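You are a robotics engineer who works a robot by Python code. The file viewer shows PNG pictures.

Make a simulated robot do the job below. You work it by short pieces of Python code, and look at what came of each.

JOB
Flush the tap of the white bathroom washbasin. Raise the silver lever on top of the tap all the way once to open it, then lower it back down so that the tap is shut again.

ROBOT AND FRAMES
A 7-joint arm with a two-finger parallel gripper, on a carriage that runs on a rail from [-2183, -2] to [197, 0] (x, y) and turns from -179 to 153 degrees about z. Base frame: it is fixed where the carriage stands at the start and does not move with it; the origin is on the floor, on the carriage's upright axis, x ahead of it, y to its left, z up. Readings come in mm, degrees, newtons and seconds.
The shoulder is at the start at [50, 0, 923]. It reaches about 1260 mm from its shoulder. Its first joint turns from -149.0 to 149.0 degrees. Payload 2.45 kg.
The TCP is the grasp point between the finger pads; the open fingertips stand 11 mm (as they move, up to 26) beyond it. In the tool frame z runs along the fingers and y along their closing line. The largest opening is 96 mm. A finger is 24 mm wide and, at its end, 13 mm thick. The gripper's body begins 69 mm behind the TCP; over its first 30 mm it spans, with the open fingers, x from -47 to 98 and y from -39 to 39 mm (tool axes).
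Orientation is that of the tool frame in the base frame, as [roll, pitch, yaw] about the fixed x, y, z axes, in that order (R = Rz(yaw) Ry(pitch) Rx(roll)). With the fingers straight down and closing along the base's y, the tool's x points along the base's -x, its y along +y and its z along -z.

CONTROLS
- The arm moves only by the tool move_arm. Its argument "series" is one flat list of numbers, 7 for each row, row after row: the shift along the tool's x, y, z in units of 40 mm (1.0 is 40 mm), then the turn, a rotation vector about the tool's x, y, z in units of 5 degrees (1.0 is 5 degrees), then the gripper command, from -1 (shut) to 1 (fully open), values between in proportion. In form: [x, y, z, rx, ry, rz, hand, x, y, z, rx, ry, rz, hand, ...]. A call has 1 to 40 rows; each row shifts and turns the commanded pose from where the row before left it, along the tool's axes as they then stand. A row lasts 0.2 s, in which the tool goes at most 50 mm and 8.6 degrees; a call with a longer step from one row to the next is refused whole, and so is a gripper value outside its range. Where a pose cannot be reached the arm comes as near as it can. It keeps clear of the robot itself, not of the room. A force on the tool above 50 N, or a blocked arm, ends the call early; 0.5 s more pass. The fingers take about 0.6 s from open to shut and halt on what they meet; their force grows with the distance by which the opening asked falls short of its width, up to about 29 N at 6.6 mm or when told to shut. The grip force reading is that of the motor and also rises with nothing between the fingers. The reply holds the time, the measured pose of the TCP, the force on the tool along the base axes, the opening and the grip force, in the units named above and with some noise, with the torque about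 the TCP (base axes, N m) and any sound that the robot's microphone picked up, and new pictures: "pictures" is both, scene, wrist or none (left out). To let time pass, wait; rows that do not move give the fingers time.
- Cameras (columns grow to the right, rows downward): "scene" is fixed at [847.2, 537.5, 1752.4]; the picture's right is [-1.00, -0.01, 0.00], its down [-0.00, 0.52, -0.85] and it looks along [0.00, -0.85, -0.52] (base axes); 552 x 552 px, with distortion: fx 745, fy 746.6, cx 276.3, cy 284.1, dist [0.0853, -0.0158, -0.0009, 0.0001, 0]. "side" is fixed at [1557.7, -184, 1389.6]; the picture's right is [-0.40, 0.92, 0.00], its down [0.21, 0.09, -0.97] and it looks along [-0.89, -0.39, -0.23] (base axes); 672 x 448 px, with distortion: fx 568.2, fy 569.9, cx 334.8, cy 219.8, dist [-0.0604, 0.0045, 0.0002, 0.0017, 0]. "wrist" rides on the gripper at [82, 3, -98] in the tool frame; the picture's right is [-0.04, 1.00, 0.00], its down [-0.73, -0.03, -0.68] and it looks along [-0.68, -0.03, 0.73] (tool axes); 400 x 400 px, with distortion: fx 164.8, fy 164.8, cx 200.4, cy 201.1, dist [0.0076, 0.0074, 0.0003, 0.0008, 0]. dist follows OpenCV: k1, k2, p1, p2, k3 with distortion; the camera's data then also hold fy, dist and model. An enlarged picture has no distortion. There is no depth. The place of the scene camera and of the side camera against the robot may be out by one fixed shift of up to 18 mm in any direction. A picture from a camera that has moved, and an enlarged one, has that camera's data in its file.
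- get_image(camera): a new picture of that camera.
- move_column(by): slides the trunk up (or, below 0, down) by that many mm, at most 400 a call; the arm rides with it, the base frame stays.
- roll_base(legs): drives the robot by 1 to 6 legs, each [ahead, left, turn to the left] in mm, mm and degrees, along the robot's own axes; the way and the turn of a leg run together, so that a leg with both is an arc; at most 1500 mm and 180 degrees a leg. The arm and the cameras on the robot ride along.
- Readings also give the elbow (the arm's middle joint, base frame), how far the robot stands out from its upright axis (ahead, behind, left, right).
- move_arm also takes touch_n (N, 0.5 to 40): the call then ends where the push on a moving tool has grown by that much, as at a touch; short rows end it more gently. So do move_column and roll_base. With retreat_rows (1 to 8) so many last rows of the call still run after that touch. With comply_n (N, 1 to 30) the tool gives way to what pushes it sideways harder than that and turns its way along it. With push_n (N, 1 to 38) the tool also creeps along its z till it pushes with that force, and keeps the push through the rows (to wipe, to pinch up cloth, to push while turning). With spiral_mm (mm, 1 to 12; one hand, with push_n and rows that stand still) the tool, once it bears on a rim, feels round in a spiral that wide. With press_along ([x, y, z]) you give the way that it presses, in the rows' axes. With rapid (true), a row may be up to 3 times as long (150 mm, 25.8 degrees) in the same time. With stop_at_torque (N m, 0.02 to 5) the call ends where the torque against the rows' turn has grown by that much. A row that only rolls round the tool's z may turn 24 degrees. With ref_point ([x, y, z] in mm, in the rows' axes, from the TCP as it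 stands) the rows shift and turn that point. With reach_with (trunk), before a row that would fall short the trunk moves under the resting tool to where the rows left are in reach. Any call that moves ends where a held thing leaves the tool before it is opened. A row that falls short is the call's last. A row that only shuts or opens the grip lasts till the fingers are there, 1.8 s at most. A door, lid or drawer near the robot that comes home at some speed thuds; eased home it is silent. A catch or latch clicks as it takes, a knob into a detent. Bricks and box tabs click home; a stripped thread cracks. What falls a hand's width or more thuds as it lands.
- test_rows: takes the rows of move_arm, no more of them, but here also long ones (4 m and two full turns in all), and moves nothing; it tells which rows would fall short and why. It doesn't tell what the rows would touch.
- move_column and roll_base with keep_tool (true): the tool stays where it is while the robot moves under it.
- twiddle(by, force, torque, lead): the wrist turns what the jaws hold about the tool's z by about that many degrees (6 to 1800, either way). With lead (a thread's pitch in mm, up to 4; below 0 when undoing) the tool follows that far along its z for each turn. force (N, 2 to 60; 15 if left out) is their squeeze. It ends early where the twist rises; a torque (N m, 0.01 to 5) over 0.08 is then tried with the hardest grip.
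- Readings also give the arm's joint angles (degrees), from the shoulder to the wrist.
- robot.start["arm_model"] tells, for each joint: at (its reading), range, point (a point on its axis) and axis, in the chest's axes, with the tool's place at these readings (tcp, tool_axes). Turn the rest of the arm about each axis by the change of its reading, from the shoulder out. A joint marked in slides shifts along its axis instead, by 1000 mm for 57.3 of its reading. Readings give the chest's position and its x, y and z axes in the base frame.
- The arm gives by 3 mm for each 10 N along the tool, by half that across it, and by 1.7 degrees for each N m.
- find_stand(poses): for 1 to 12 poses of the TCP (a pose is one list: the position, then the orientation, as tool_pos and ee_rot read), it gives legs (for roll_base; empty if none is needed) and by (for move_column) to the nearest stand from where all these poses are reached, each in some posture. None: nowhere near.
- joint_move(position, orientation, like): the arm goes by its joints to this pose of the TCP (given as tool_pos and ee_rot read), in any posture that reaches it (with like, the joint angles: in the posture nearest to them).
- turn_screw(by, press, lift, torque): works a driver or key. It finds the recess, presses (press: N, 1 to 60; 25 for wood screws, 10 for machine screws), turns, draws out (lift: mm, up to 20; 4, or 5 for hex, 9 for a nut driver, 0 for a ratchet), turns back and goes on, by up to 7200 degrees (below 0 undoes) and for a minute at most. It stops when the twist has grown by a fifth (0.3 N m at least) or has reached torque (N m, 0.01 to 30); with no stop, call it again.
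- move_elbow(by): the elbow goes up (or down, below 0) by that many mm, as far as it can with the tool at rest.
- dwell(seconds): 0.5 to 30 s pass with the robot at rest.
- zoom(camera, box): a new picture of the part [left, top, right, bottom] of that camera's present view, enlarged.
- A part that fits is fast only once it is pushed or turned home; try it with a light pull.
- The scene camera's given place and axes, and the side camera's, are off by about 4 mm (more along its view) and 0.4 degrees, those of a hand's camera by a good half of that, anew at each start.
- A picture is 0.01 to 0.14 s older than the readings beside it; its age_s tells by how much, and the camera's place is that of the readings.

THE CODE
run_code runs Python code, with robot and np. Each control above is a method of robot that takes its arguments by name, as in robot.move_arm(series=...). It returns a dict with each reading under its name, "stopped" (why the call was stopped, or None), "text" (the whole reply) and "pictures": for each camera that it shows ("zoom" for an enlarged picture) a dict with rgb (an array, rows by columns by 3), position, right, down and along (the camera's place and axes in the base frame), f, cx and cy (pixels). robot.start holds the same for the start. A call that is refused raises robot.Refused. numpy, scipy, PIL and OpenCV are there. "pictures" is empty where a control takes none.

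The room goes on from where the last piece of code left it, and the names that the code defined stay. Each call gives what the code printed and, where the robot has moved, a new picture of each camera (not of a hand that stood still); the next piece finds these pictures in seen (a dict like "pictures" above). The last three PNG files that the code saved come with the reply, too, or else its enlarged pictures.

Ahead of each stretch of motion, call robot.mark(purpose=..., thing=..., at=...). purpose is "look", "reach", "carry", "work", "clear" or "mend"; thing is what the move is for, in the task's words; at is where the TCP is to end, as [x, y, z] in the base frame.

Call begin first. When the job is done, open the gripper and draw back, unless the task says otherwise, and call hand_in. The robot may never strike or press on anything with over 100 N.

Request:
begin()

```text
The code runs in /workdir/runs/start0.
clock: 0.0
tool_pos: [619.4, -255.1, 999.6]
ee_rot: [180.0, 0.1, -180.0]
contact_force: [0.1, -0.6, -0.6]
moment: [-0.03, -0.03, 0.03]
grip_width: 96.2
grasp_force: 0.1
joint angles: [24.2, 115.2, 6.9, 6.3, 0.0, -115.2, -24.2]
elbow: [536.4, -219.1, 1173.2]
trunk travel left (down, up): [-428.0, 282.0]
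robot x, y, heading: [1.4, -1.1, 0.1]
stands out: [668.0, 2393.0, 274.0, 325.0]
chest position: [-0.4, 0.1, 923.2]
chest axes: [[1.0, 0.0, 0.0], [0.0, 1.0, 0.0], [0.0, 0.0, 1.0]]
at 0 s; pictures: scene, wrist, side
```

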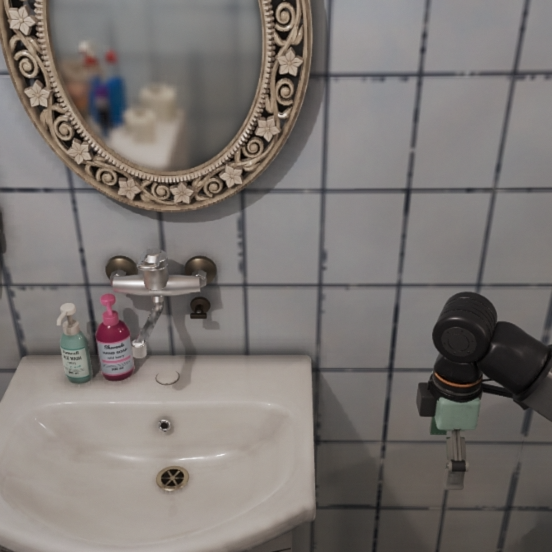

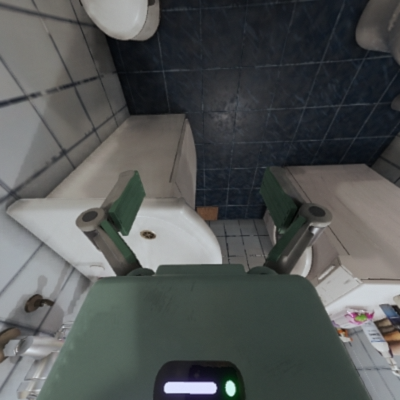

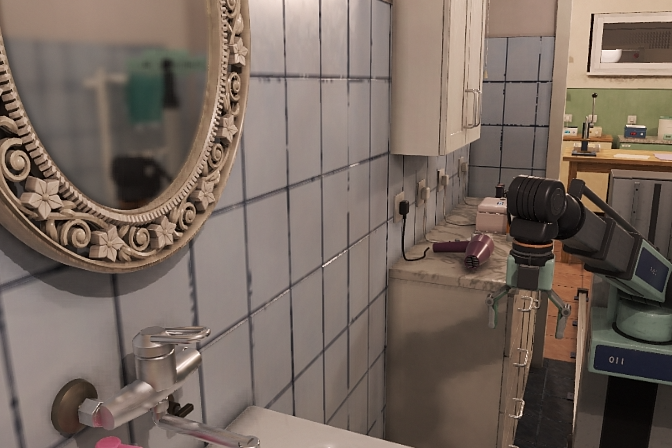

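```python
print(robot.start.keys())
print(robot.start['arm_model'])
from PIL import Image
z1=robot.zoom(camera='scene',box=[105,225,205,325])['pictures']['zoom']
z2=robot.zoom(camera='side',box=[110,300,230,420])['pictures']['zoom']
for n,z in (('z1',z1),('z2',z2)):
    print({k:v for k,v in z.items() if k!='rgb'}, z['rgb'].shape)
    Image.fromarray(z['rgb']).save(n+'.png')
```

```text
dict_keys(['stopped', 'text', 'clock', 'tool_pos', 'ee_rot', 'contact_force', 'moment', 'grip_width', 'grasp_force', 'joint angles', 'elbow', 'trunk travel left (down, up)', 'robot x, y, heading', 'stands out', 'chest position', 'chest axes', 'pictures', 'arm_model'])
{'at': [24.2, 115.23, 6.87, 6.26, 0.0, -115.16, -24.2], 'range': [[-147.0, 147.0], [38.0, 138.0], [0.0, 17.0], [0.0, 17.0], [-164.0, 164.0], [-115.0, 115.0], [-172.0, 172.0]], 'point': [[50.0, 0.0, -130.0], [50.0, 0.0, 0.0], [429.5, -170.5, 196.0], [536.2, -218.5, 251.1], [536.2, -218.5, 251.1], [618.7, -255.5, 293.8], [618.7, -255.6, 228.8]], 'axis': [[0.0, 0.0, -1.0], [-0.4099, -0.9121, 0.0], [0.8251, -0.3708, 0.4262], [0.8251, -0.3708, 0.4262], [0.8251, -0.3708, 0.4262], [-0.4099, -0.9121, 0.0], [0.001, -0.0005, -1.0]], 'slides': [False, False, True, True, False, False, False], 'tcp': [618.9, -255.6, 77.2], 'tool_axes': [[-1.0, -0.0001, -0.001], [-0.0001, 1.0, -0.0005], [0.001, -0.0005, -1.0]]}
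{'position': array([ 847.2,  537.5, 1752.4]), 'right': array([-1.    , -0.0058,  0.    ]), 'down': array([-0.003 ,  0.5245, -0.8514]), 'along': array([ 0.0049, -0.8514, -0.5245]), 'f': 4128.8, 'cx': 945.8, 'cy': 326.1, 'age_s': 0.08} (552, 552, 3)
{'position': array([1557.7, -184. , 1389.6]), 'right': array([-0.3982,  0.9173,  0.    ]), 'down': array([ 0.2136,  0.0927, -0.9725]), 'along': array([-0.8921, -0.3873, -0.2329]), 'f': 2067.8, 'cx': 944.6, 'cy': -292.1, 'age_s': 0.04} (448, 672, 3)
at 0 s; pictures: z1.png, z2.png
```

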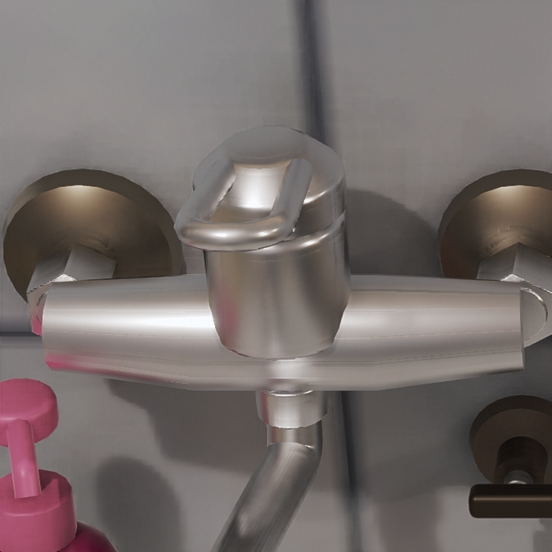

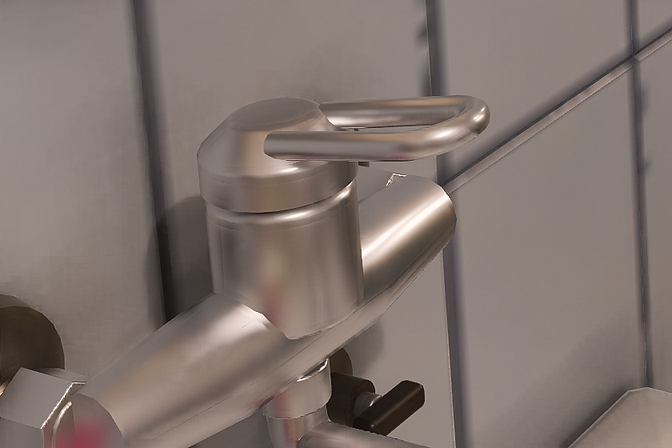

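```python
def ray(c,u,v):
    d=np.array(c['along'])+np.array(c['right'])*(u-c['cx'])/c['f']+np.array(c['down'])*(v-c['cy'])/c['f']
    return np.array(c['position'],float),d/np.linalg.norm(d)
def tri(*obs):
    A=np.zeros((3,3));b=np.zeros(3);rs=[]
    for c,u,v in obs:
        p,d=ray(c,u,v);M=np.eye(3)-np.outer(d,d);A+=M;b+=M@p;rs.append((p,M))
    X=np.linalg.solve(A,b)
    return X.round(1),[round(float(np.linalg.norm(M@(X-p))),1) for p,M in rs]
def proj(c,X):
    d=np.array(X,float)-c['position'];z=d@c['along']
    return (c['cx']+c['f']*(d@c['right'])/z, c['cy']+c['f']*(d@c['down'])/z)
print('tip',tri((z1,235,238),(z2,468,125)))
print('top',tri((z1,270,145),(z2,272,112)))
print('small handle end',tri((z1,475,500),(z2,368,428)))
print('spout collar',tri((z1,292,408),(z2,296,400)))
z3=robot.zoom(camera='scene',box=[128,240,178,290])['pictures']['zoom']
z4=robot.zoom(camera='side',box=[125,315,221,379])['pictures']['zoom']
for n,z in (('z3',z3),('z4',z4)):
    print({k:v for k,v in z.items() if k!='rgb'}, z['rgb'].shape)
    Image.fromarray(z['rgb']).save(n+'.png')
```

```text
tip (array([1071.5, -555.5, 1112.3]), [2.0, 2.0])
top (array([1072.7, -632. , 1102.9]), [2.4, 2.4])
small handle end (array([1017.1, -650.5,  950.9]), [1.6, 1.6])
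spout collar (array([1074. , -631.3, 1000.4]), [1.0, 1.0])
{'position': array([ 847.2,  537.5, 1752.4]), 'right': array([-1.    , -0.0058,  0.    ]), 'down': array([-0.003 ,  0.5245, -0.8514]), 'along': array([ 0.0049, -0.8514, -0.5245]), 'f': 8250.8, 'cx': 1637.8, 'cy': 486.5, 'age_s': 0.08} (552, 552, 3)
{'position': array([1557.7, -184. , 1389.6]), 'right': array([-0.3982,  0.9173,  0.    ]), 'down': array([ 0.2136,  0.0927, -0.9725]), 'along': array([-0.8921, -0.3873, -0.2329]), 'f': 3872.6, 'cx': 1451.8, 'cy': -649.8, 'age_s': 0.04} (448, 672, 3)
at 0 s; pictures: z3.png, z4.png
```

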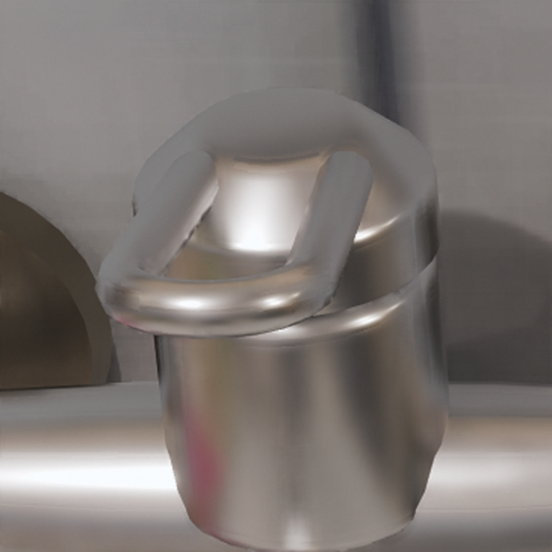

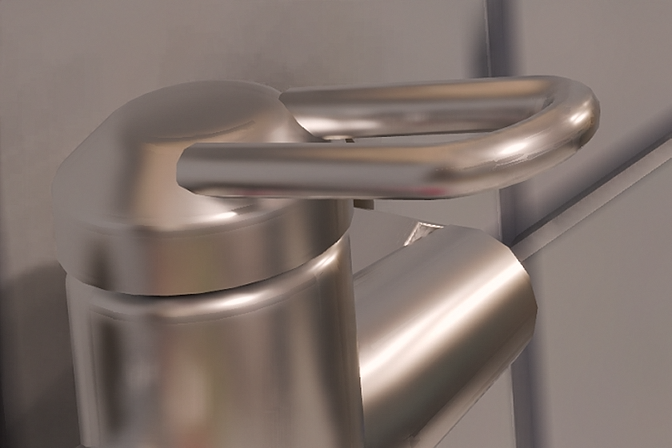

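```python
for n,a,b in [('root x+',(193,172),(192,168)),('root x-',(348,172),(295,110)),('end x+',(122,280),(445,170)),('end x-',(311,280),(545,100)),('tip',(205,308),(550,138)),('top centre',(285,122),(208,112))]:
    print(n,tri((z3,*a),(z4,*b)))
z5=robot.zoom(camera='scene',box=[40,170,260,390])['pictures']['zoom']
z6=robot.zoom(camera='side',box=[0,220,342,448])['pictures']['zoom']
Image.fromarray(z5['rgb']).save('z5.png');Image.fromarray(z6['rgb']).save('z6.png')
z7=robot.zoom(camera='side',box=[440,160,672,360])['pictures']['zoom']
Image.fromarray(z7['rgb']).save('z7.png')
```

```text
root x+ (array([1086.5, -620.6, 1100. ]), [2.0, 2.0])
root x- (array([1061.4, -619.7, 1100.4]), [1.8, 1.8])
end x+ (array([1088.1, -566.2, 1111. ]), [1.6, 1.6])
end x- (array([1059. , -567.7, 1110.6]), [1.9, 1.9])
tip (array([1073.5, -556. , 1112.2]), [1.7, 1.7])
top centre (array([1072.7, -629.2, 1103.6]), [1.2, 1.2])
at 0 s; pictures: z5.png, z6.png, z7.png
```

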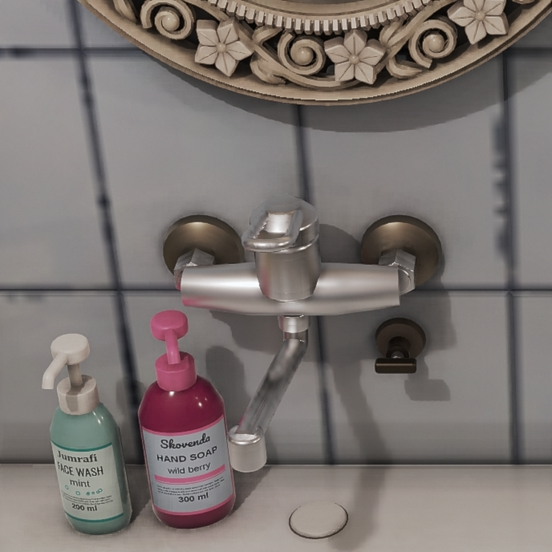

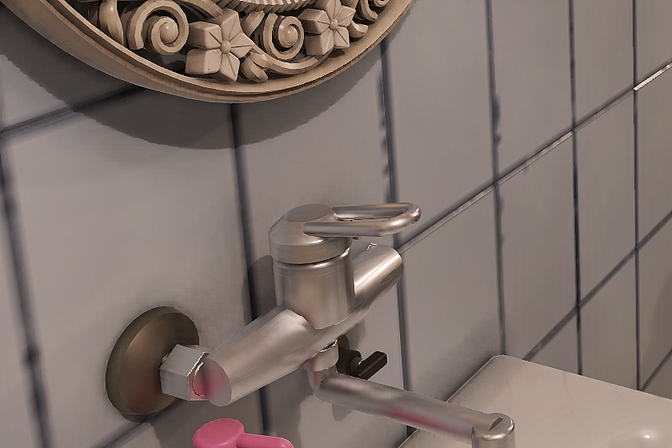

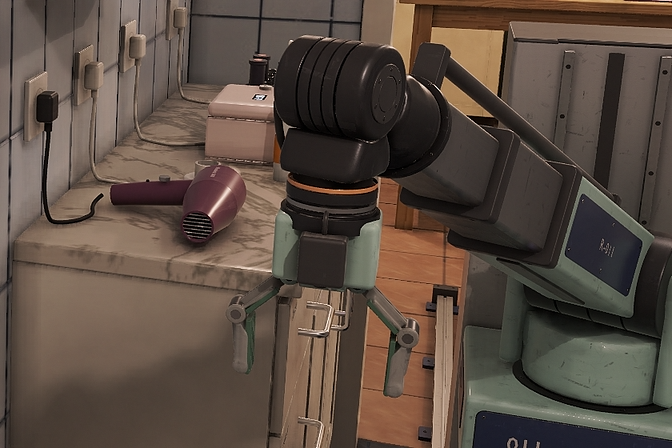

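```python
g1=robot.zoom(camera='scene',box=[410,410,500,500])['pictures']['zoom']
g2=robot.zoom(camera='side',box=[470,275,590,355])['pictures']['zoom']
from PIL import ImageDraw
def overlay(c,pts,name):
    im=Image.fromarray(c['rgb']).copy();d=ImageDraw.Draw(im)
    for p in pts:
        u,v=proj(c,p);d.ellipse([u-2,v-2,u+2,v+2],outline=(255,0,0))
    im.save(name)
T=np.array([619.2,-255.3,1000.0])
pts=[T+[dx,dy,-11] for dx in(-12,12) for dy in (-61,-48,48,61)]
overlay(g1,pts,'g1.png');overlay(g2,pts,'g2.png')
for p in pts: print(p,np.round(proj(g1,p)),np.round(proj(g2,p)))
print('mirror flower',tri((z5,354,58),(z6,326,27)),tri((z5,222,46),(z6,226,47)))
print('spout',tri((z5,246,437),(z6,495,425)))
```

```text
[ 607.2 -316.3  989. ] [183.  60.] [ 63. 245.]
[ 607.2 -303.3  989. ] [193.  97.] [105. 251.]
[ 607.2 -207.3  989. ] [270. 390.] [426. 302.]
[ 607.2 -194.3  989. ] [282. 433.] [471. 309.]
[ 631.2 -316.3  989. ] [85. 60.] [ 51. 273.]
[ 631.2 -303.3  989. ] [93. 96.] [ 93. 280.]
[ 631.2 -207.3  989. ] [163. 390.] [421. 333.]
[ 631.2 -194.3  989. ] [173. 433.] [467. 341.]
mirror flower (array([1018.9, -653.6, 1206.5]), [2.3, 2.3]) (array([1108.7, -649.2, 1217.1]), [2.1, 2.1])
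spout (array([1086.8, -491.4,  999.9]), [2.0, 2.0])
at 0 s; pictures: g1.png, g2.png
```

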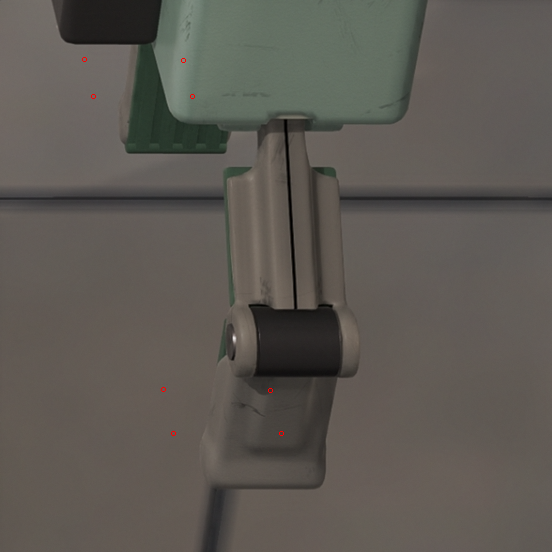

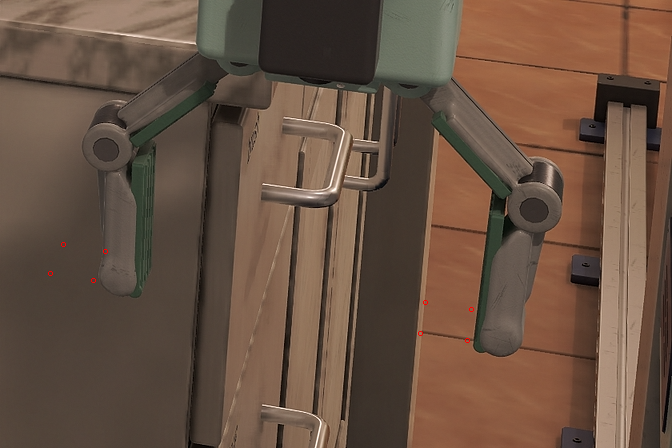

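```python
a=tri((g1,126,153),(g2,141,297));print(a,a[0]-[631.2,-303.3,989])
a=tri((g1,206,487),(g2,520,357));print(a,a[0]-[631.2,-194.3,989])
from scipy.optimize import least_squares
obs=[(g1,(631.2,-303.3,989),(126,153)),(g1,(607.2,-303.3,989),(227,153)),(g1,(631.2,-194.3,989),(206,489)),(g1,(607.2,-194.3,989),(322,489)),
(g2,(631.2,-303.3,989),(141,297)),(g2,(631.2,-207.3,989),(475,351)),(g2,(631.2,-194.3,989),(520,358)),(g2,(631.2,-316.3,989),(100,292))]
f=lambda s:np.concatenate([np.array(proj(c,np.array(X)+s))-uv for c,X,uv in obs])
r=least_squares(f,[0,0,0]);print(r.x,r.fun.round(1));SH=r.x
w=robot.get_image(camera='wrist')['pictures']['wrist'];print({k:v for k,v in w.items() if k!='rgb'})
w1=robot.zoom(camera='wrist',box=[0,280,120,400])['pictures']['zoom']
overlay(w1,[np.array(p)-SH for p in [(1017.1,-650.5,950.9),(1074,-631.3,1000.4),(1073.5,-556,1112.2),(1072.7,-629.2,1103.6)]],'w1.png')
```

```text
(array([ 625.1, -289.4,  983.4]), [0.2, 0.2]) [-6.1 13.9 -5.6]
(array([ 626.5, -180.3,  985.4]), [1.2, 1.2]) [-4.7 14.  -3.6]
[-5.76376964 14.08366764 -4.61421335] [-1.  -2.  -1.7 -1.6  2.8  7.1 -3.7  7.5  0.3 -2.8 -4.4 -3.3 -2.8 -2.7
 -1.4 -4.7]
{'position': array([ 535.6, -252.8, 1097.5]), 'right': array([ 0.041 ,  0.9992, -0.0012]), 'down': array([ 0.7322, -0.0293,  0.6804]), 'along': array([ 0.6799, -0.0287, -0.7329]), 'f': 164.8, 'cx': 200.4, 'cy': 201.1, 'fy': 164.8, 'dist': array([0.0076, 0.0074, 0.0003, 0.0008, 0.    ]), 'model': 'radial', 'age_s': 0.032}
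at 0 s; pictures: w1.png
```

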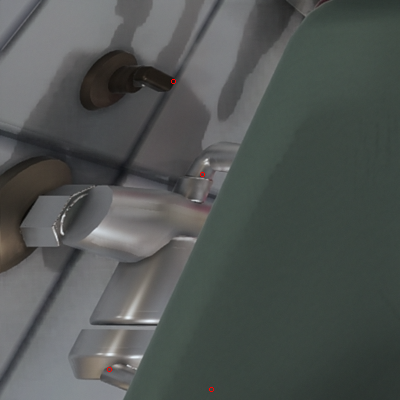

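```python
from scipy.spatial.transform import Rotation as Ro, Slerp
s0=robot.zoom(camera='scene',box=[276,320,376,420])['pictures']['zoom']
print('basin corner',tri((robot.start['pictures']['scene'],311,357),(z6,500,355))[0]-SH)
R0=np.diag([-1.,1,-1])
def Rp(p): # fingers point at the wall (-y), p degrees below level
    return Ro.from_euler('x',-(90-p),degrees=True).as_matrix()@R0
def eul(R): return Ro.from_matrix(R).as_euler('xyz',degrees=True)
TIP=np.array([1073.5,-556,1112.2])-SH
HING=np.array([TIP[0],-644.5,1087])
def arc(th,P=None):
    P=TIP if P is None else P
    return HING+Ro.from_euler('x',th,degrees=True).apply(P-HING)
poses=[list(TIP-70*Rp(11)[:,2])+list(eul(Rp(11)))]+[list(arc(t))+list(eul(Rp(11+t))) for t in (0,20,35)]
print(np.round(poses,1)); print(Rp(11).round(2))
print(robot.find_stand(poses=[[float(x) for x in p] for p in poses])['text'])
```

```text
basin corner [ 788.86376964 -696.08366764  832.41421335]
[[1079.3 -501.4 1130.2 -101.     0.  -180. ]
 [1079.3 -570.1 1116.8 -101.     0.  -180. ]
 [1079.3 -584.8 1140.5 -121.     0.  -180. ]
 [1079.3 -600.6 1154.1 -136.     0.   180. ]]
[[-1.    0.    0.  ]
 [ 0.    0.19 -0.98]
 [ 0.   -0.98 -0.19]]
legs: [[194.6, 0.2, 0.0]]
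by: 200.0
at 0 s; pictures: scene, wrist, side, 013_zoom.png
```

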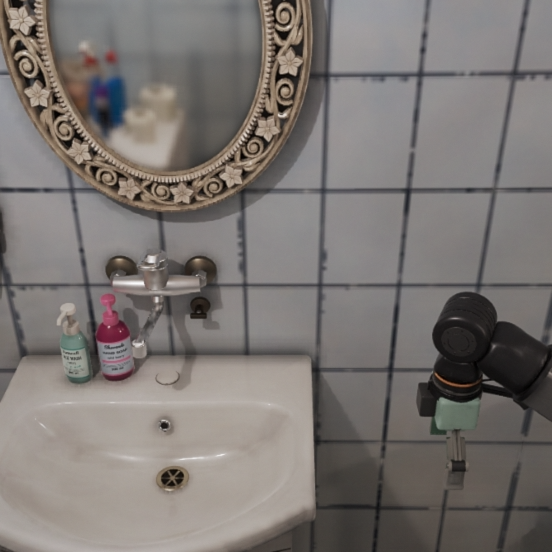

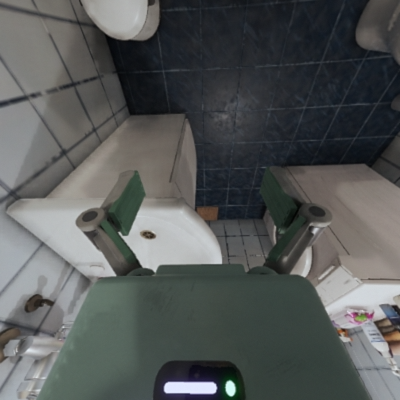

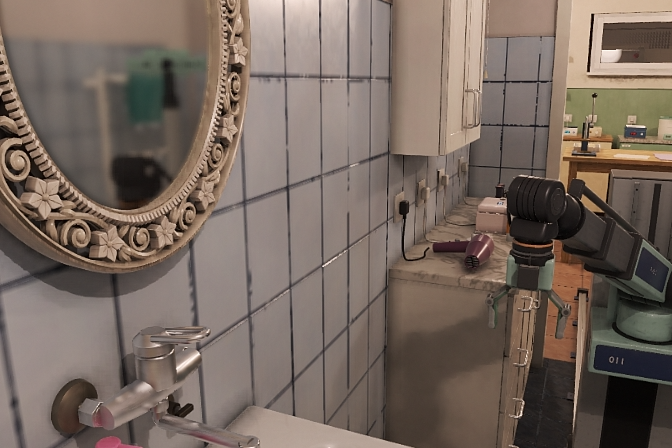

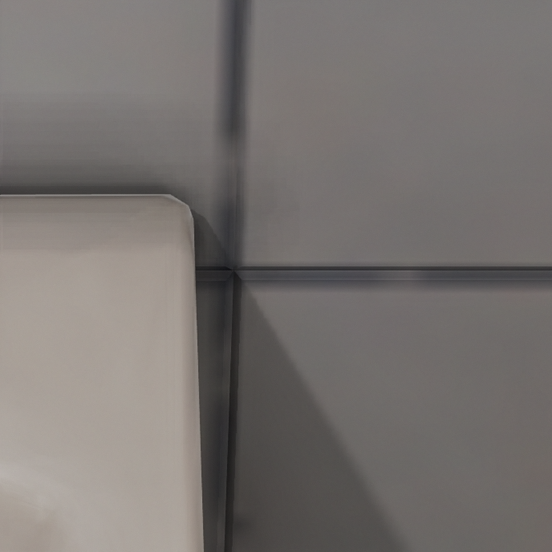

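```python
def pose(r): return np.array(r['tool_pos'],float),Ro.from_euler('xyz',r['ee_rot'],degrees=True).as_matrix()
def g(wd): return float(np.clip(wd/48-1,-1,1))
def rows(p,R,way):
    out=[]
    for q,Q,wd in way:
        out+=list(R.T@(q-p)/40)+list(Ro.from_matrix(R.T@Q).as_rotvec(degrees=True)/5)+[g(wd)]
        p,R=q,Q
    return [float(x) for x in out]
def approach(p,R,q,Q,n,w0,w1,lead=60):
    sl=Slerp([0,1],Ro.from_matrix([R,Q]));c1=p+(q-p)*np.array([.45,.05,.5]);c2=q-lead*Q[:,2];way=[]
    for i in range(1,n+1):
        t=i/n;s=t*t*(3-2*t)
        way.append(((1-s)**3*p+3*(1-s)**2*s*c1+3*(1-s)*s*s*c2+s**3*q,sl(s).as_matrix(),w0+(w1-w0)*min(1,t*1.5)))
    return way
PRE=TIP-60*Rp(11)[:,2]
robot.mark(purpose='reach',thing='silver lever of the tap',at=[float(x) for x in PRE])
r=robot.roll_base(legs=[[190,0,0]]);print(r['text'])
p,R=pose(r)
way=approach(p,R,PRE,Rp(11),18,96,34)+[(arc(t),Rp(11+t),16) for t in (0,10,20,30,40,45)]
print(robot.test_rows(series=rows(p,R,way))['text'])
```

```text
clock: 1.7
tool_pos: [807.8, -256.9, 999.3]
ee_rot: [180.0, 0.0, 179.9]
contact_force: [-0.5, 0.0, 0.2]
moment: [-0.04, -0.02, 0.04]
grip_width: 96.2
grasp_force: 0.0
joint angles: [24.2, 115.2, 6.9, 6.3, 0.0, -115.2, -24.2]
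elbow: [726.3, -219.2, 1174.5]
trunk travel left (down, up): [-428.0, 282.0]
robot x, y, heading: [187.4, 1.5, -0.2]
stands out: [668.0, 2582.0, 274.0, 325.0]
chest position: [189.5, -0.4, 922.7]
chest axes: [[1.0, -0.0021, 0.0], [0.0021, 1.0, 0.0], [0.0, 0.0, 1.0]]
would fall short: row 24 (row 24: joint 3, 4 at its end (1 is at the shoulder); short by 3.0 mm and 2.0 degrees; the last pose is in reach with the trunk moved by 50.0 mm; with reach_with the robot looks for a place from which the rows are in reach)
at 2 s; pictures: scene, wrist, side
```

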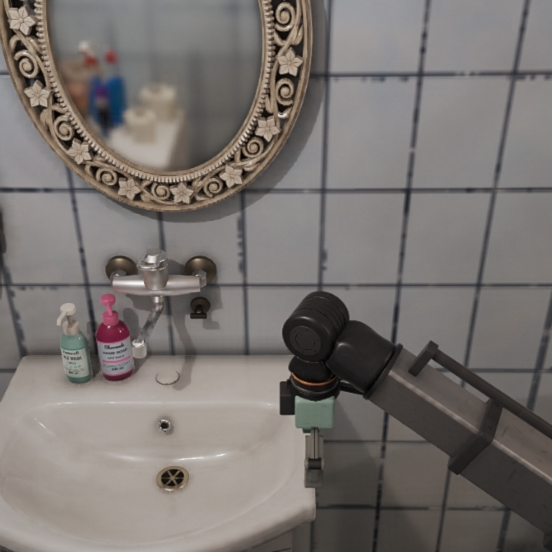

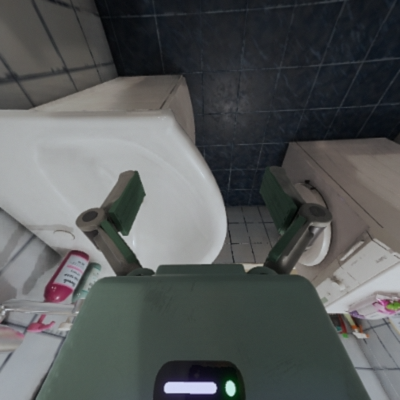

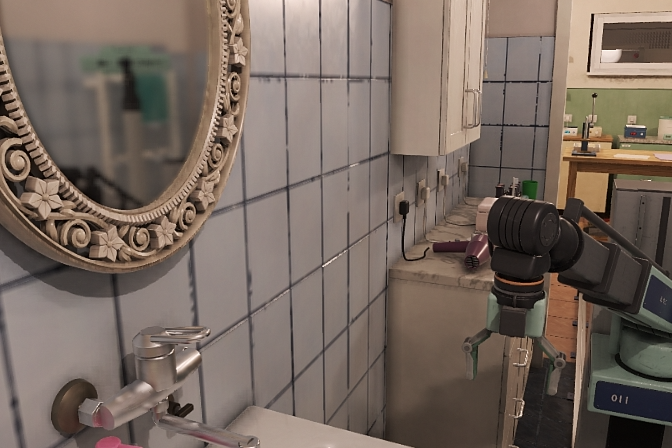

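```python
r=robot.move_column(by=130);print(r['text'])
p,R=pose(r)
way=approach(p,R,PRE,Rp(11),18,96,30)
t=robot.test_rows(series=rows(p,R,way+[(arc(t),Rp(11+t),16) for t in (0,10,20,30,40,45)]))['text'];print(t)
S=np.array(rows(p,R,way)).reshape(-1,7);print((np.linalg.norm(S[:,:3],axis=1)*40).round(),(np.linalg.norm(S[:,3:6],axis=1)*5).round(1))
if 'would fall short: row' not in t:
    r=robot.move_arm(series=rows(p,R,way));print(r['text'])
```

```text
clock: 4.0
tool_pos: [807.9, -257.3, 1129.1]
ee_rot: [180.0, 0.1, 179.9]
contact_force: [0.6, -1.0, -1.0]
moment: [-0.01, 0.0, 0.03]
grip_width: 96.2
grasp_force: 0.0
joint angles: [24.2, 115.4, 6.9, 6.3, 0.0, -115.3, -24.2]
elbow: [723.6, -220.3, 1306.3]
trunk travel left (down, up): [-558.0, 152.0]
robot x, y, heading: [192.2, 0.4, 0.2]
stands out: [667.0, 2583.0, 274.0, 325.0]
chest position: [190.9, 0.1, 1051.2]
chest axes: [[1.0, -0.0021, 0.0], [0.0021, 1.0, 0.0], [0.0, 0.0, 1.0]]
every row is in reach
[ 3. 10. 15. 21. 26. 31. 35. 37. 38. 37. 34. 30. 24. 19. 13.  9.  5.  2.] [0.7 2.  3.1 4.1 4.9 5.6 6.1 6.4 6.6 6.6 6.4 6.1 5.6 4.9 4.1 3.1 2.  0.7]
clock: 7.9
tool_pos: [1080.3, -511.9, 1127.7]
ee_rot: [-101.2, -0.2, 179.8]
contact_force: [0.1, 0.6, -0.1]
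moment: [0.02, 0.01, -0.01]
grip_width: 29.9
grasp_force: 0.0
joint angles: [19.4, 97.7, 12.9, 12.3, -75.8, -72.7, -11.9]
elbow: [989.1, -264.7, 1155.8]
joints allow a turn about the tool's z of: [180.0, -160.0]
trunk travel left (down, up): [-558.0, 152.0]
robot x, y, heading: [192.2, 0.4, 0.2]
stands out: [939.0, 2583.0, 274.0, 540.0]
chest position: [190.9, 0.1, 1051.2]
chest axes: [[1.0, -0.0021, 0.0], [0.0021, 1.0, 0.0], [0.0, 0.0, 1.0]]
at 8 s; pictures: scene, wrist, side
```

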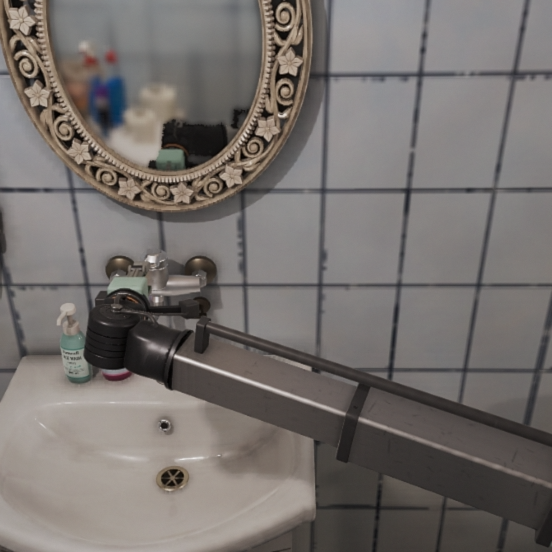

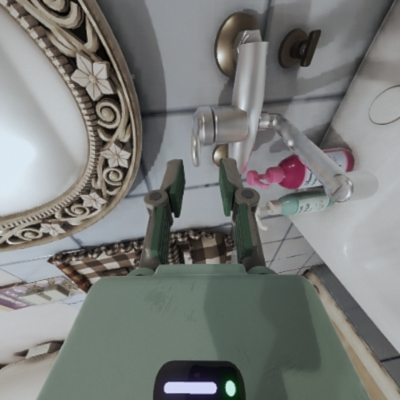

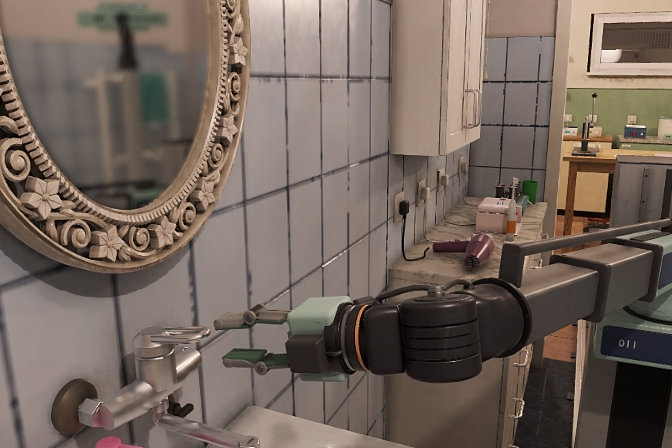

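```python
p,R=pose(r)
w2=robot.zoom(camera='wrist',box=[150,90,270,210])['pictures']['zoom']
s2=robot.zoom(camera='side',box=[120,290,285,400])['pictures']['zoom']
c2=robot.zoom(camera='scene',box=[105,235,185,315])['pictures']['zoom']
L=[np.array(x) for x in [(1086.5,-620.6,1100),(1061.4,-619.7,1100.4),(1088.1,-566.2,1111),(1059,-567.7,1110.6),(1073.5,-556,1112.2),(1072.7,-629.2,1103.6)]]
F=[p+R@np.array([dx,dy,25]) for dx in(-12,12) for dy in(-15,15)]
overlay(w2,[x-SH for x in L]+F+[HING],'w2.png');overlay(s2,L+[x+SH for x in F]+[HING+SH],'s2.png');overlay(c2,L+[x+SH for x in F],'c2.png')
print([np.round(proj(w2,x-SH)) for x in L]);print([np.round(proj(w2,x)) for x in F]);print([np.round(proj(s2,x+SH)) for x in F])
```

```text
[array([169., 172.]), array([166., 109.]), array([168., 244.]), array([165., 157.]), array([169., 219.]), array([155., 132.])]
[array([119., 320.]), array([226., 317.]), array([110., 245.]), array([229., 241.])]
[array([407., 154.]), array([430., 258.]), array([457., 121.]), array([479., 222.])]
at 8 s; pictures: w2.png, s2.png, c2.png
```

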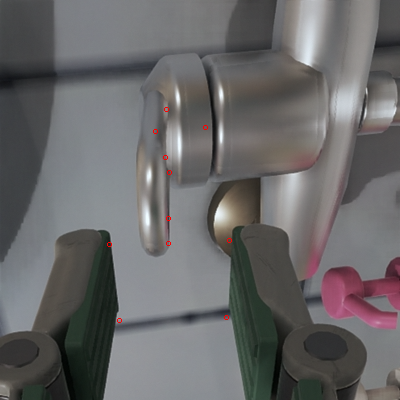

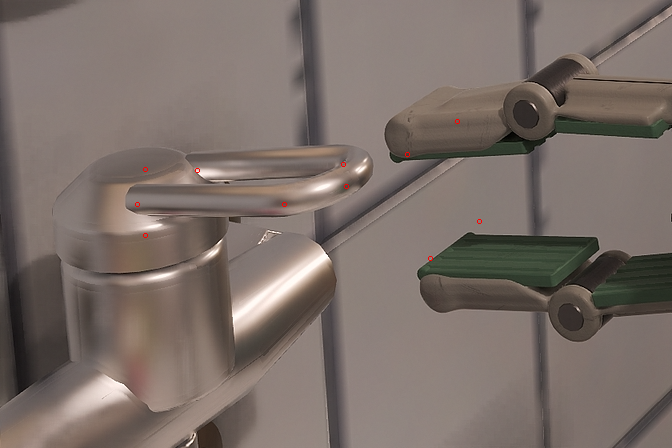

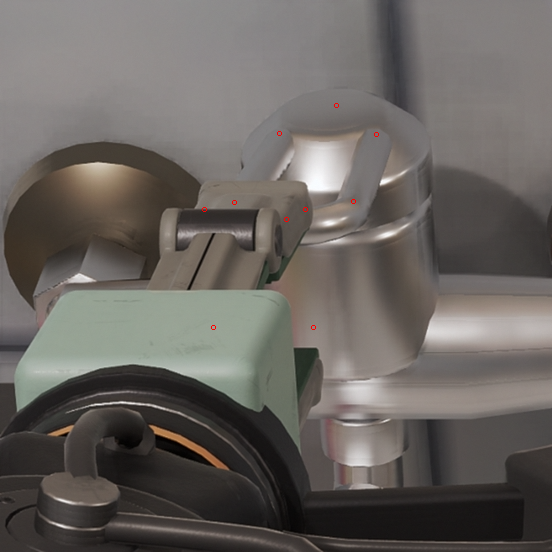

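```python
TIP=np.array([1080.2,-569.5,1121.4]);HING=np.array([1080.2,-644,1091.5])
G=TIP-7*Rp(11)[:,2]
robot.mark(purpose='reach',thing='silver lever of the tap',at=[float(x) for x in G])
p,R=pose(r);Q=Rp(11);n=8;way=[]
d=G-p;ax=Q[:,2]*(d@Q[:,2]);lat=d-ax
for i in range(1,n+1):
    t=i/n;s=t*t*(3-2*t)
    way.append((p+ax*s+lat*min(1,s*2.5),Q,30 if i<7 else 15))
way+=[(G,Q,15)]
r=robot.move_arm(series=rows(p,R,way));print(r['text'])
def look():
    global wz,sz
    wz=robot.zoom(camera='wrist',box=[140,120,280,260])['pictures']['zoom']
    sz=robot.zoom(camera='side',box=[105,270,285,390])['pictures']['zoom']
    Image.fromarray(wz['rgb']).save('wz.png');Image.fromarray(sz['rgb']).save('sz.png')
look();wz0,sz0=wz,sz
```

```text
clock: 9.9
tool_pos: [1080.0, -562.0, 1123.9]
ee_rot: [-101.2, 0.4, -179.7]
contact_force: [-0.4, 0.2, -0.1]
moment: [-0.02, -0.01, 0.0]
grip_width: 14.8
grasp_force: 0.0
joint angles: [22.4, 97.2, 13.3, 12.8, -75.2, -69.1, -11.9]
elbow: [987.9, -309.2, 1155.0]
joints allow a turn about the tool's z of: [180.0, -160.0]
trunk travel left (down, up): [-558.0, 152.0]
robot x, y, heading: [192.2, 0.4, 0.2]
stands out: [938.0, 2583.0, 274.0, 589.0]
chest position: [190.9, 0.1, 1051.2]
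chest axes: [[1.0, -0.0021, 0.0], [0.0021, 1.0, 0.0001], [0.0, -0.0001, 1.0]]
at 10 s; pictures: scene, wrist, side, wz.png, sz.png
```

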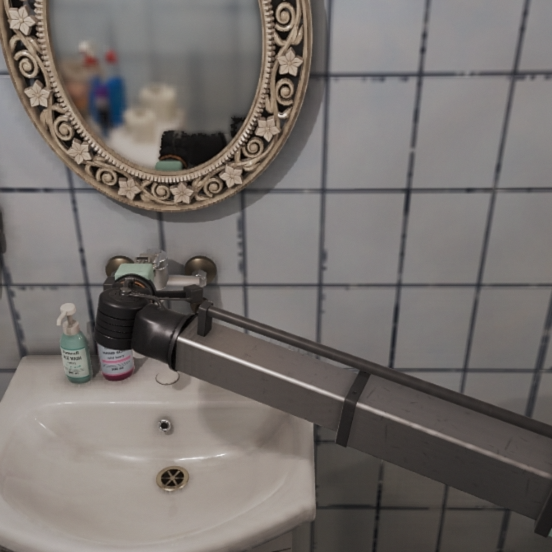

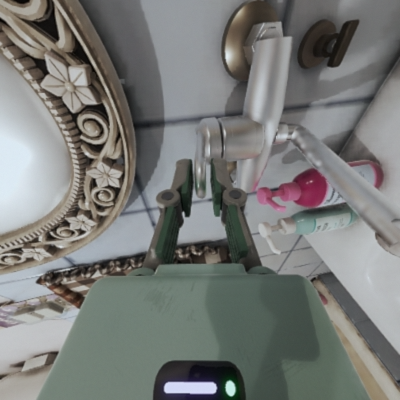

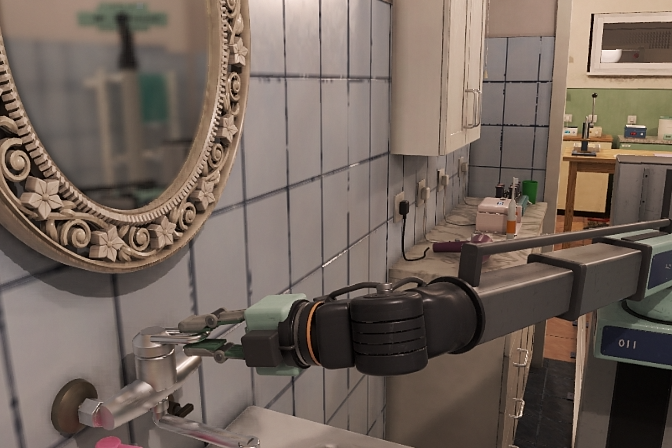

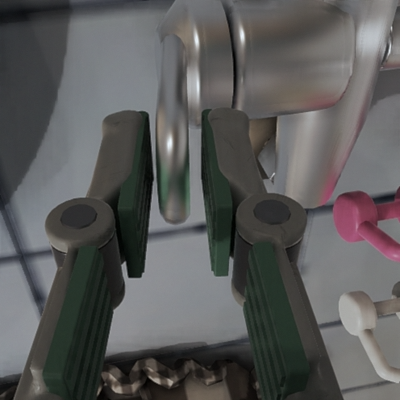

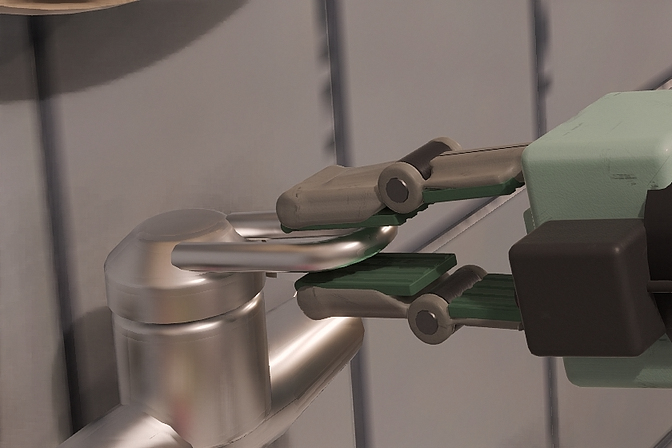

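```python
p,R=pose(r)
robot.mark(purpose='work',thing='silver lever of the tap (raise it all the way)',at=[float(x) for x in arc(32,G)])
way=[(arc(t,G),Rp(11+t),15) for t in np.arange(1.5,42,1.25)]
r=robot.move_arm(series=rows(p,R,way),touch_n=10);print(r['text'])
def ang(r):
    p,R=pose(r);a=lambda v:np.degrees(np.arctan2(v[2],v[1]))
    return a(p-HING)-a(G-HING),a(-R[:,2])-11
print(ang(r));look()
```

```text
clock: 16.4
tool_pos: [1080.3, -594.4, 1163.1]
ee_rot: [-136.6, -0.4, -179.9]
contact_force: [0.6, 2.3, -4.0]
moment: [0.01, -0.01, -0.04]
grip_width: 15.3
grasp_force: 1.6
joint angles: [27.7, 105.8, 15.4, 14.9, -37.9, -83.9, -31.4]
elbow: [995.9, -399.3, 1292.6]
joints allow a turn about the tool's z of: [200.0, -140.0]
trunk travel left (down, up): [-555.0, 155.0]
robot x, y, heading: [192.3, 0.4, 0.2]
stands out: [944.0, 2583.0, 275.0, 624.0]
chest position: [191.2, 0.2, 1051.3]
chest axes: [[1.0, -0.0024, -0.0002], [0.0024, 1.0, -0.0001], [0.0002, 0.0001, 1.0]]
stopped in row 30: the force on the tool changed by as much as was asked; the commanded pose now lies on the row's line, as far along as the tool got
(np.float64(34.288136033590234), np.float64(35.598977969151164))
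at 17 s; pictures: scene, wrist, side, wz.png, sz.png
```

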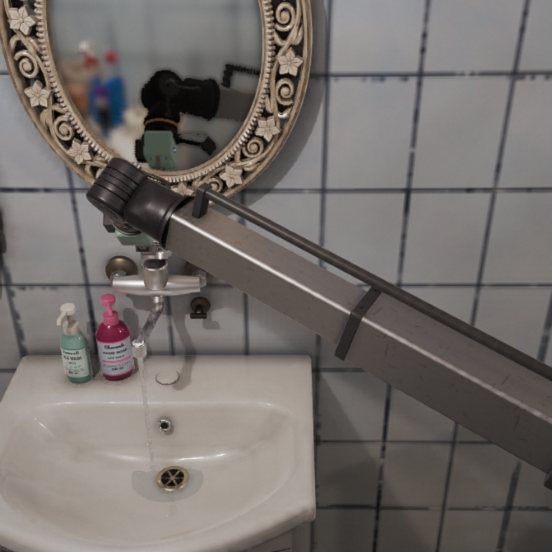

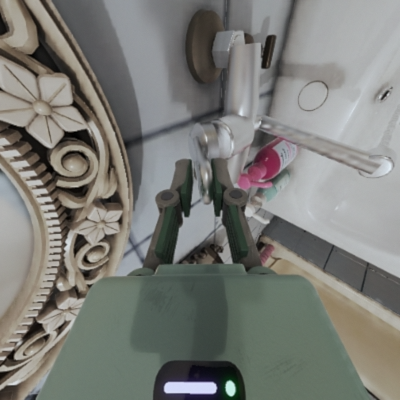

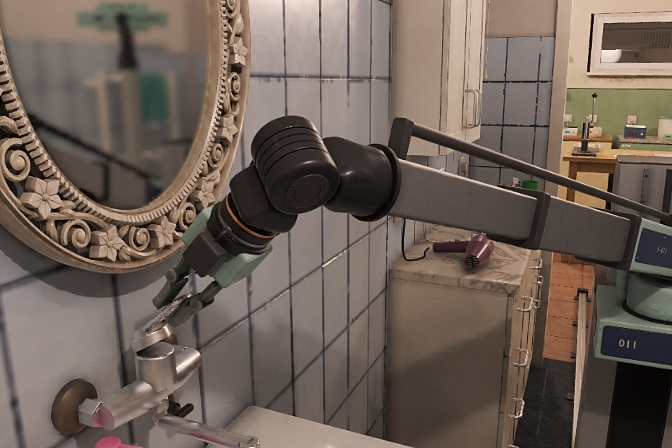

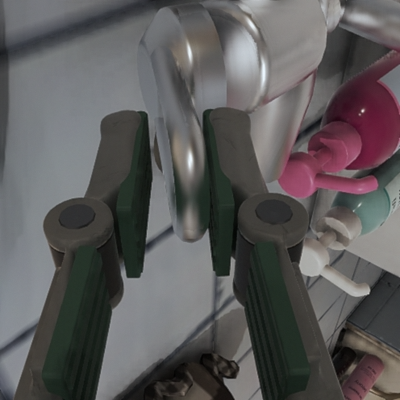

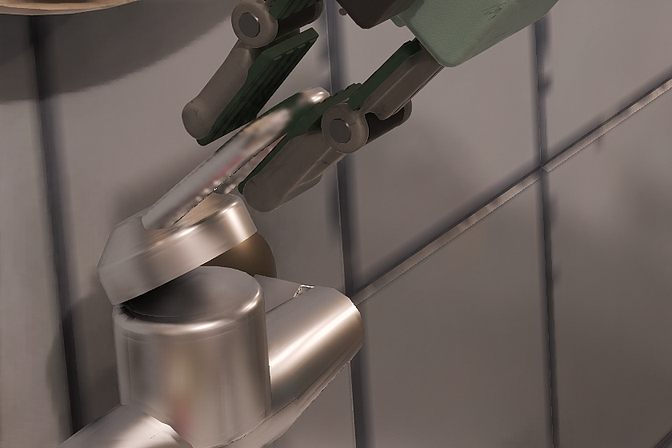

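```python
def onx(c,u,v,x):
    p,d=ray(c,u,v);return p+d*(x-p[0])/d[0]
s3=robot.zoom(camera='side',box=[120,285,225,355])['pictures']['zoom']
# lever outline (closed) from the side zoom, turned about the cap's rear edge
P0=[onx(z4,192,168,1086.5),onx(z4,320,169,1087.3),onx(z4,445,170,1088.1),onx(z4,550,138,1073.5),onx(z4,545,100,1059),onx(z4,295,110,1061.4)]
H2=np.array([1073,-655.5,1082.])
rim=[np.array([1073+25*np.cos(a),-630.5+25*np.sin(a),1082]) for a in np.radians(np.arange(-40,140,20))]
overlay(z4,P0+rim,'a0.png')
overlay(s3,[H2+Ro.from_euler('x',30,degrees=True).apply(x-H2) for x in P0+rim],'a30.png')
a,b=onx(sz,150,222,1086.5),onx(sz,268,130,1088.1);print(np.degrees(np.arctan2(*(b-a)[[2,1]])),np.degrees(np.arctan2(*(P0[2]-P0[0])[[2,1]])))
```

```text
38.123696246259534 11.050310740885914
at 17 s; pictures: a0.png, a30.png
```

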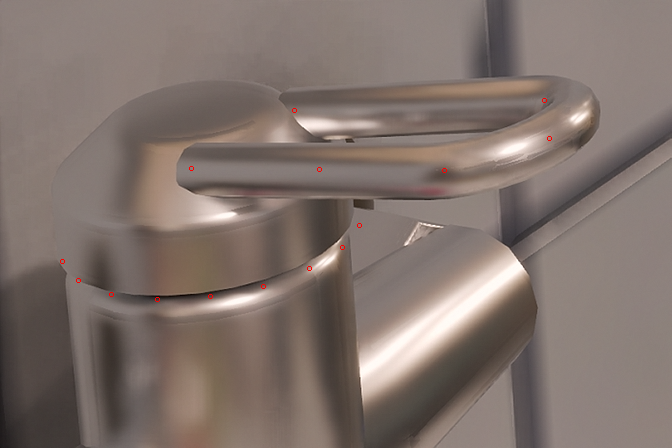

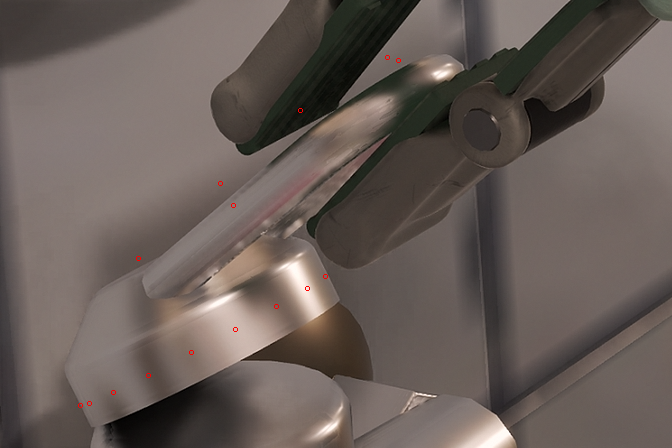

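```python
for th in (25,27):
    overlay(s3,[H2+Ro.from_euler('x',th,degrees=True).apply(x-H2) for x in P0+rim],'a%d.png'%th)
p,R=pose(r)
HT=np.array([1080.2,-669,1091.5])
for th in (24,25,26,27,28):
    X=HT+Ro.from_euler('x',th,degrees=True).apply(TIP-HT);print(th,(R.T@(X-p)).round(1))
```

```text
24 [ 0.1  5.6 -0.1]
25 [ 0.1  3.8 -0.2]
26 [ 0.1  2.  -0.4]
27 [ 0.1  0.2 -0.5]
28 [ 0.1 -1.6 -0.6]
at 17 s; pictures: a25.png, a27.png
```

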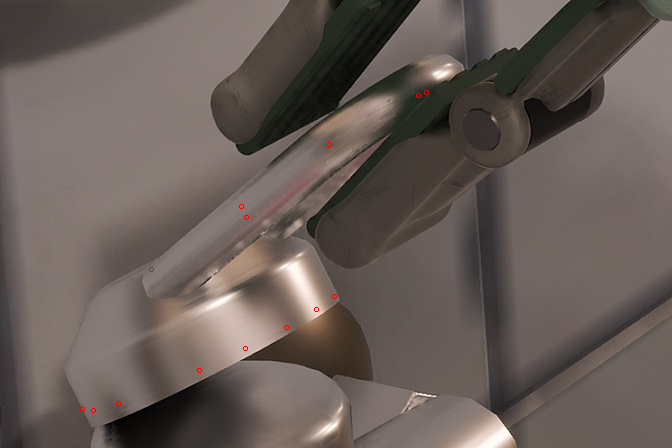

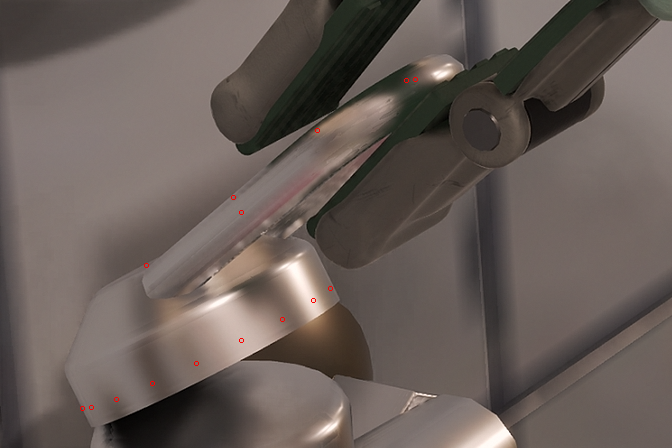

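```python
HT=np.array([1080.2,-665,1093.])
def rot(th,P,H=None):
    H=HT if H is None else H
    return H+Ro.from_euler('x',th,degrees=True).apply(P-H)
p,R=pose(r);p_a=p.copy()
robot.mark(purpose='work',thing='silver lever of the tap (raise it all the way)',at=[float(x) for x in rot(1,p)])
way=[(rot(t,p),R,15) for t in np.arange(.6,6.1,.6)]
r=robot.move_arm(series=rows(p,R,way),touch_n=10);print(r['text'])
s4=robot.zoom(camera='side',box=[120,285,225,355])['pictures']['zoom']
Image.fromarray(s4['rgb']).save('s4.png')
d=np.abs(s4['rgb'].astype(int)-s3['rgb']).clip(0,63)*4
Image.fromarray(d.astype('uint8')).save('d.png')
```

```text
clock: 19.2
tool_pos: [1080.3, -594.5, 1163.0]
ee_rot: [-137.3, -0.5, -179.9]
contact_force: [1.8, 3.5, -3.4]
moment: [-0.02, -0.01, -0.02]
grip_width: 16.2
grasp_force: 2.5
joint angles: [27.8, 105.9, 15.4, 14.9, -37.1, -84.2, -31.6]
elbow: [997.9, -399.1, 1296.2]
joints allow a turn about the tool's z of: [200.0, -140.0]
trunk travel left (down, up): [-555.0, 155.0]
robot x, y, heading: [192.2, 0.4, 0.2]
stands out: [943.0, 2583.0, 274.0, 624.0]
chest position: [191.3, 0.2, 1051.3]
chest axes: [[1.0, -0.0025, -0.0004], [0.0025, 1.0, -0.0001], [0.0004, 0.0001, 1.0]]
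stopped in row 8: the force on the tool changed by as much as was asked; the commanded pose now lies on the row's line, as far along as the tool got
at 20 s; pictures: scene, wrist, side, s4.png, d.png
```

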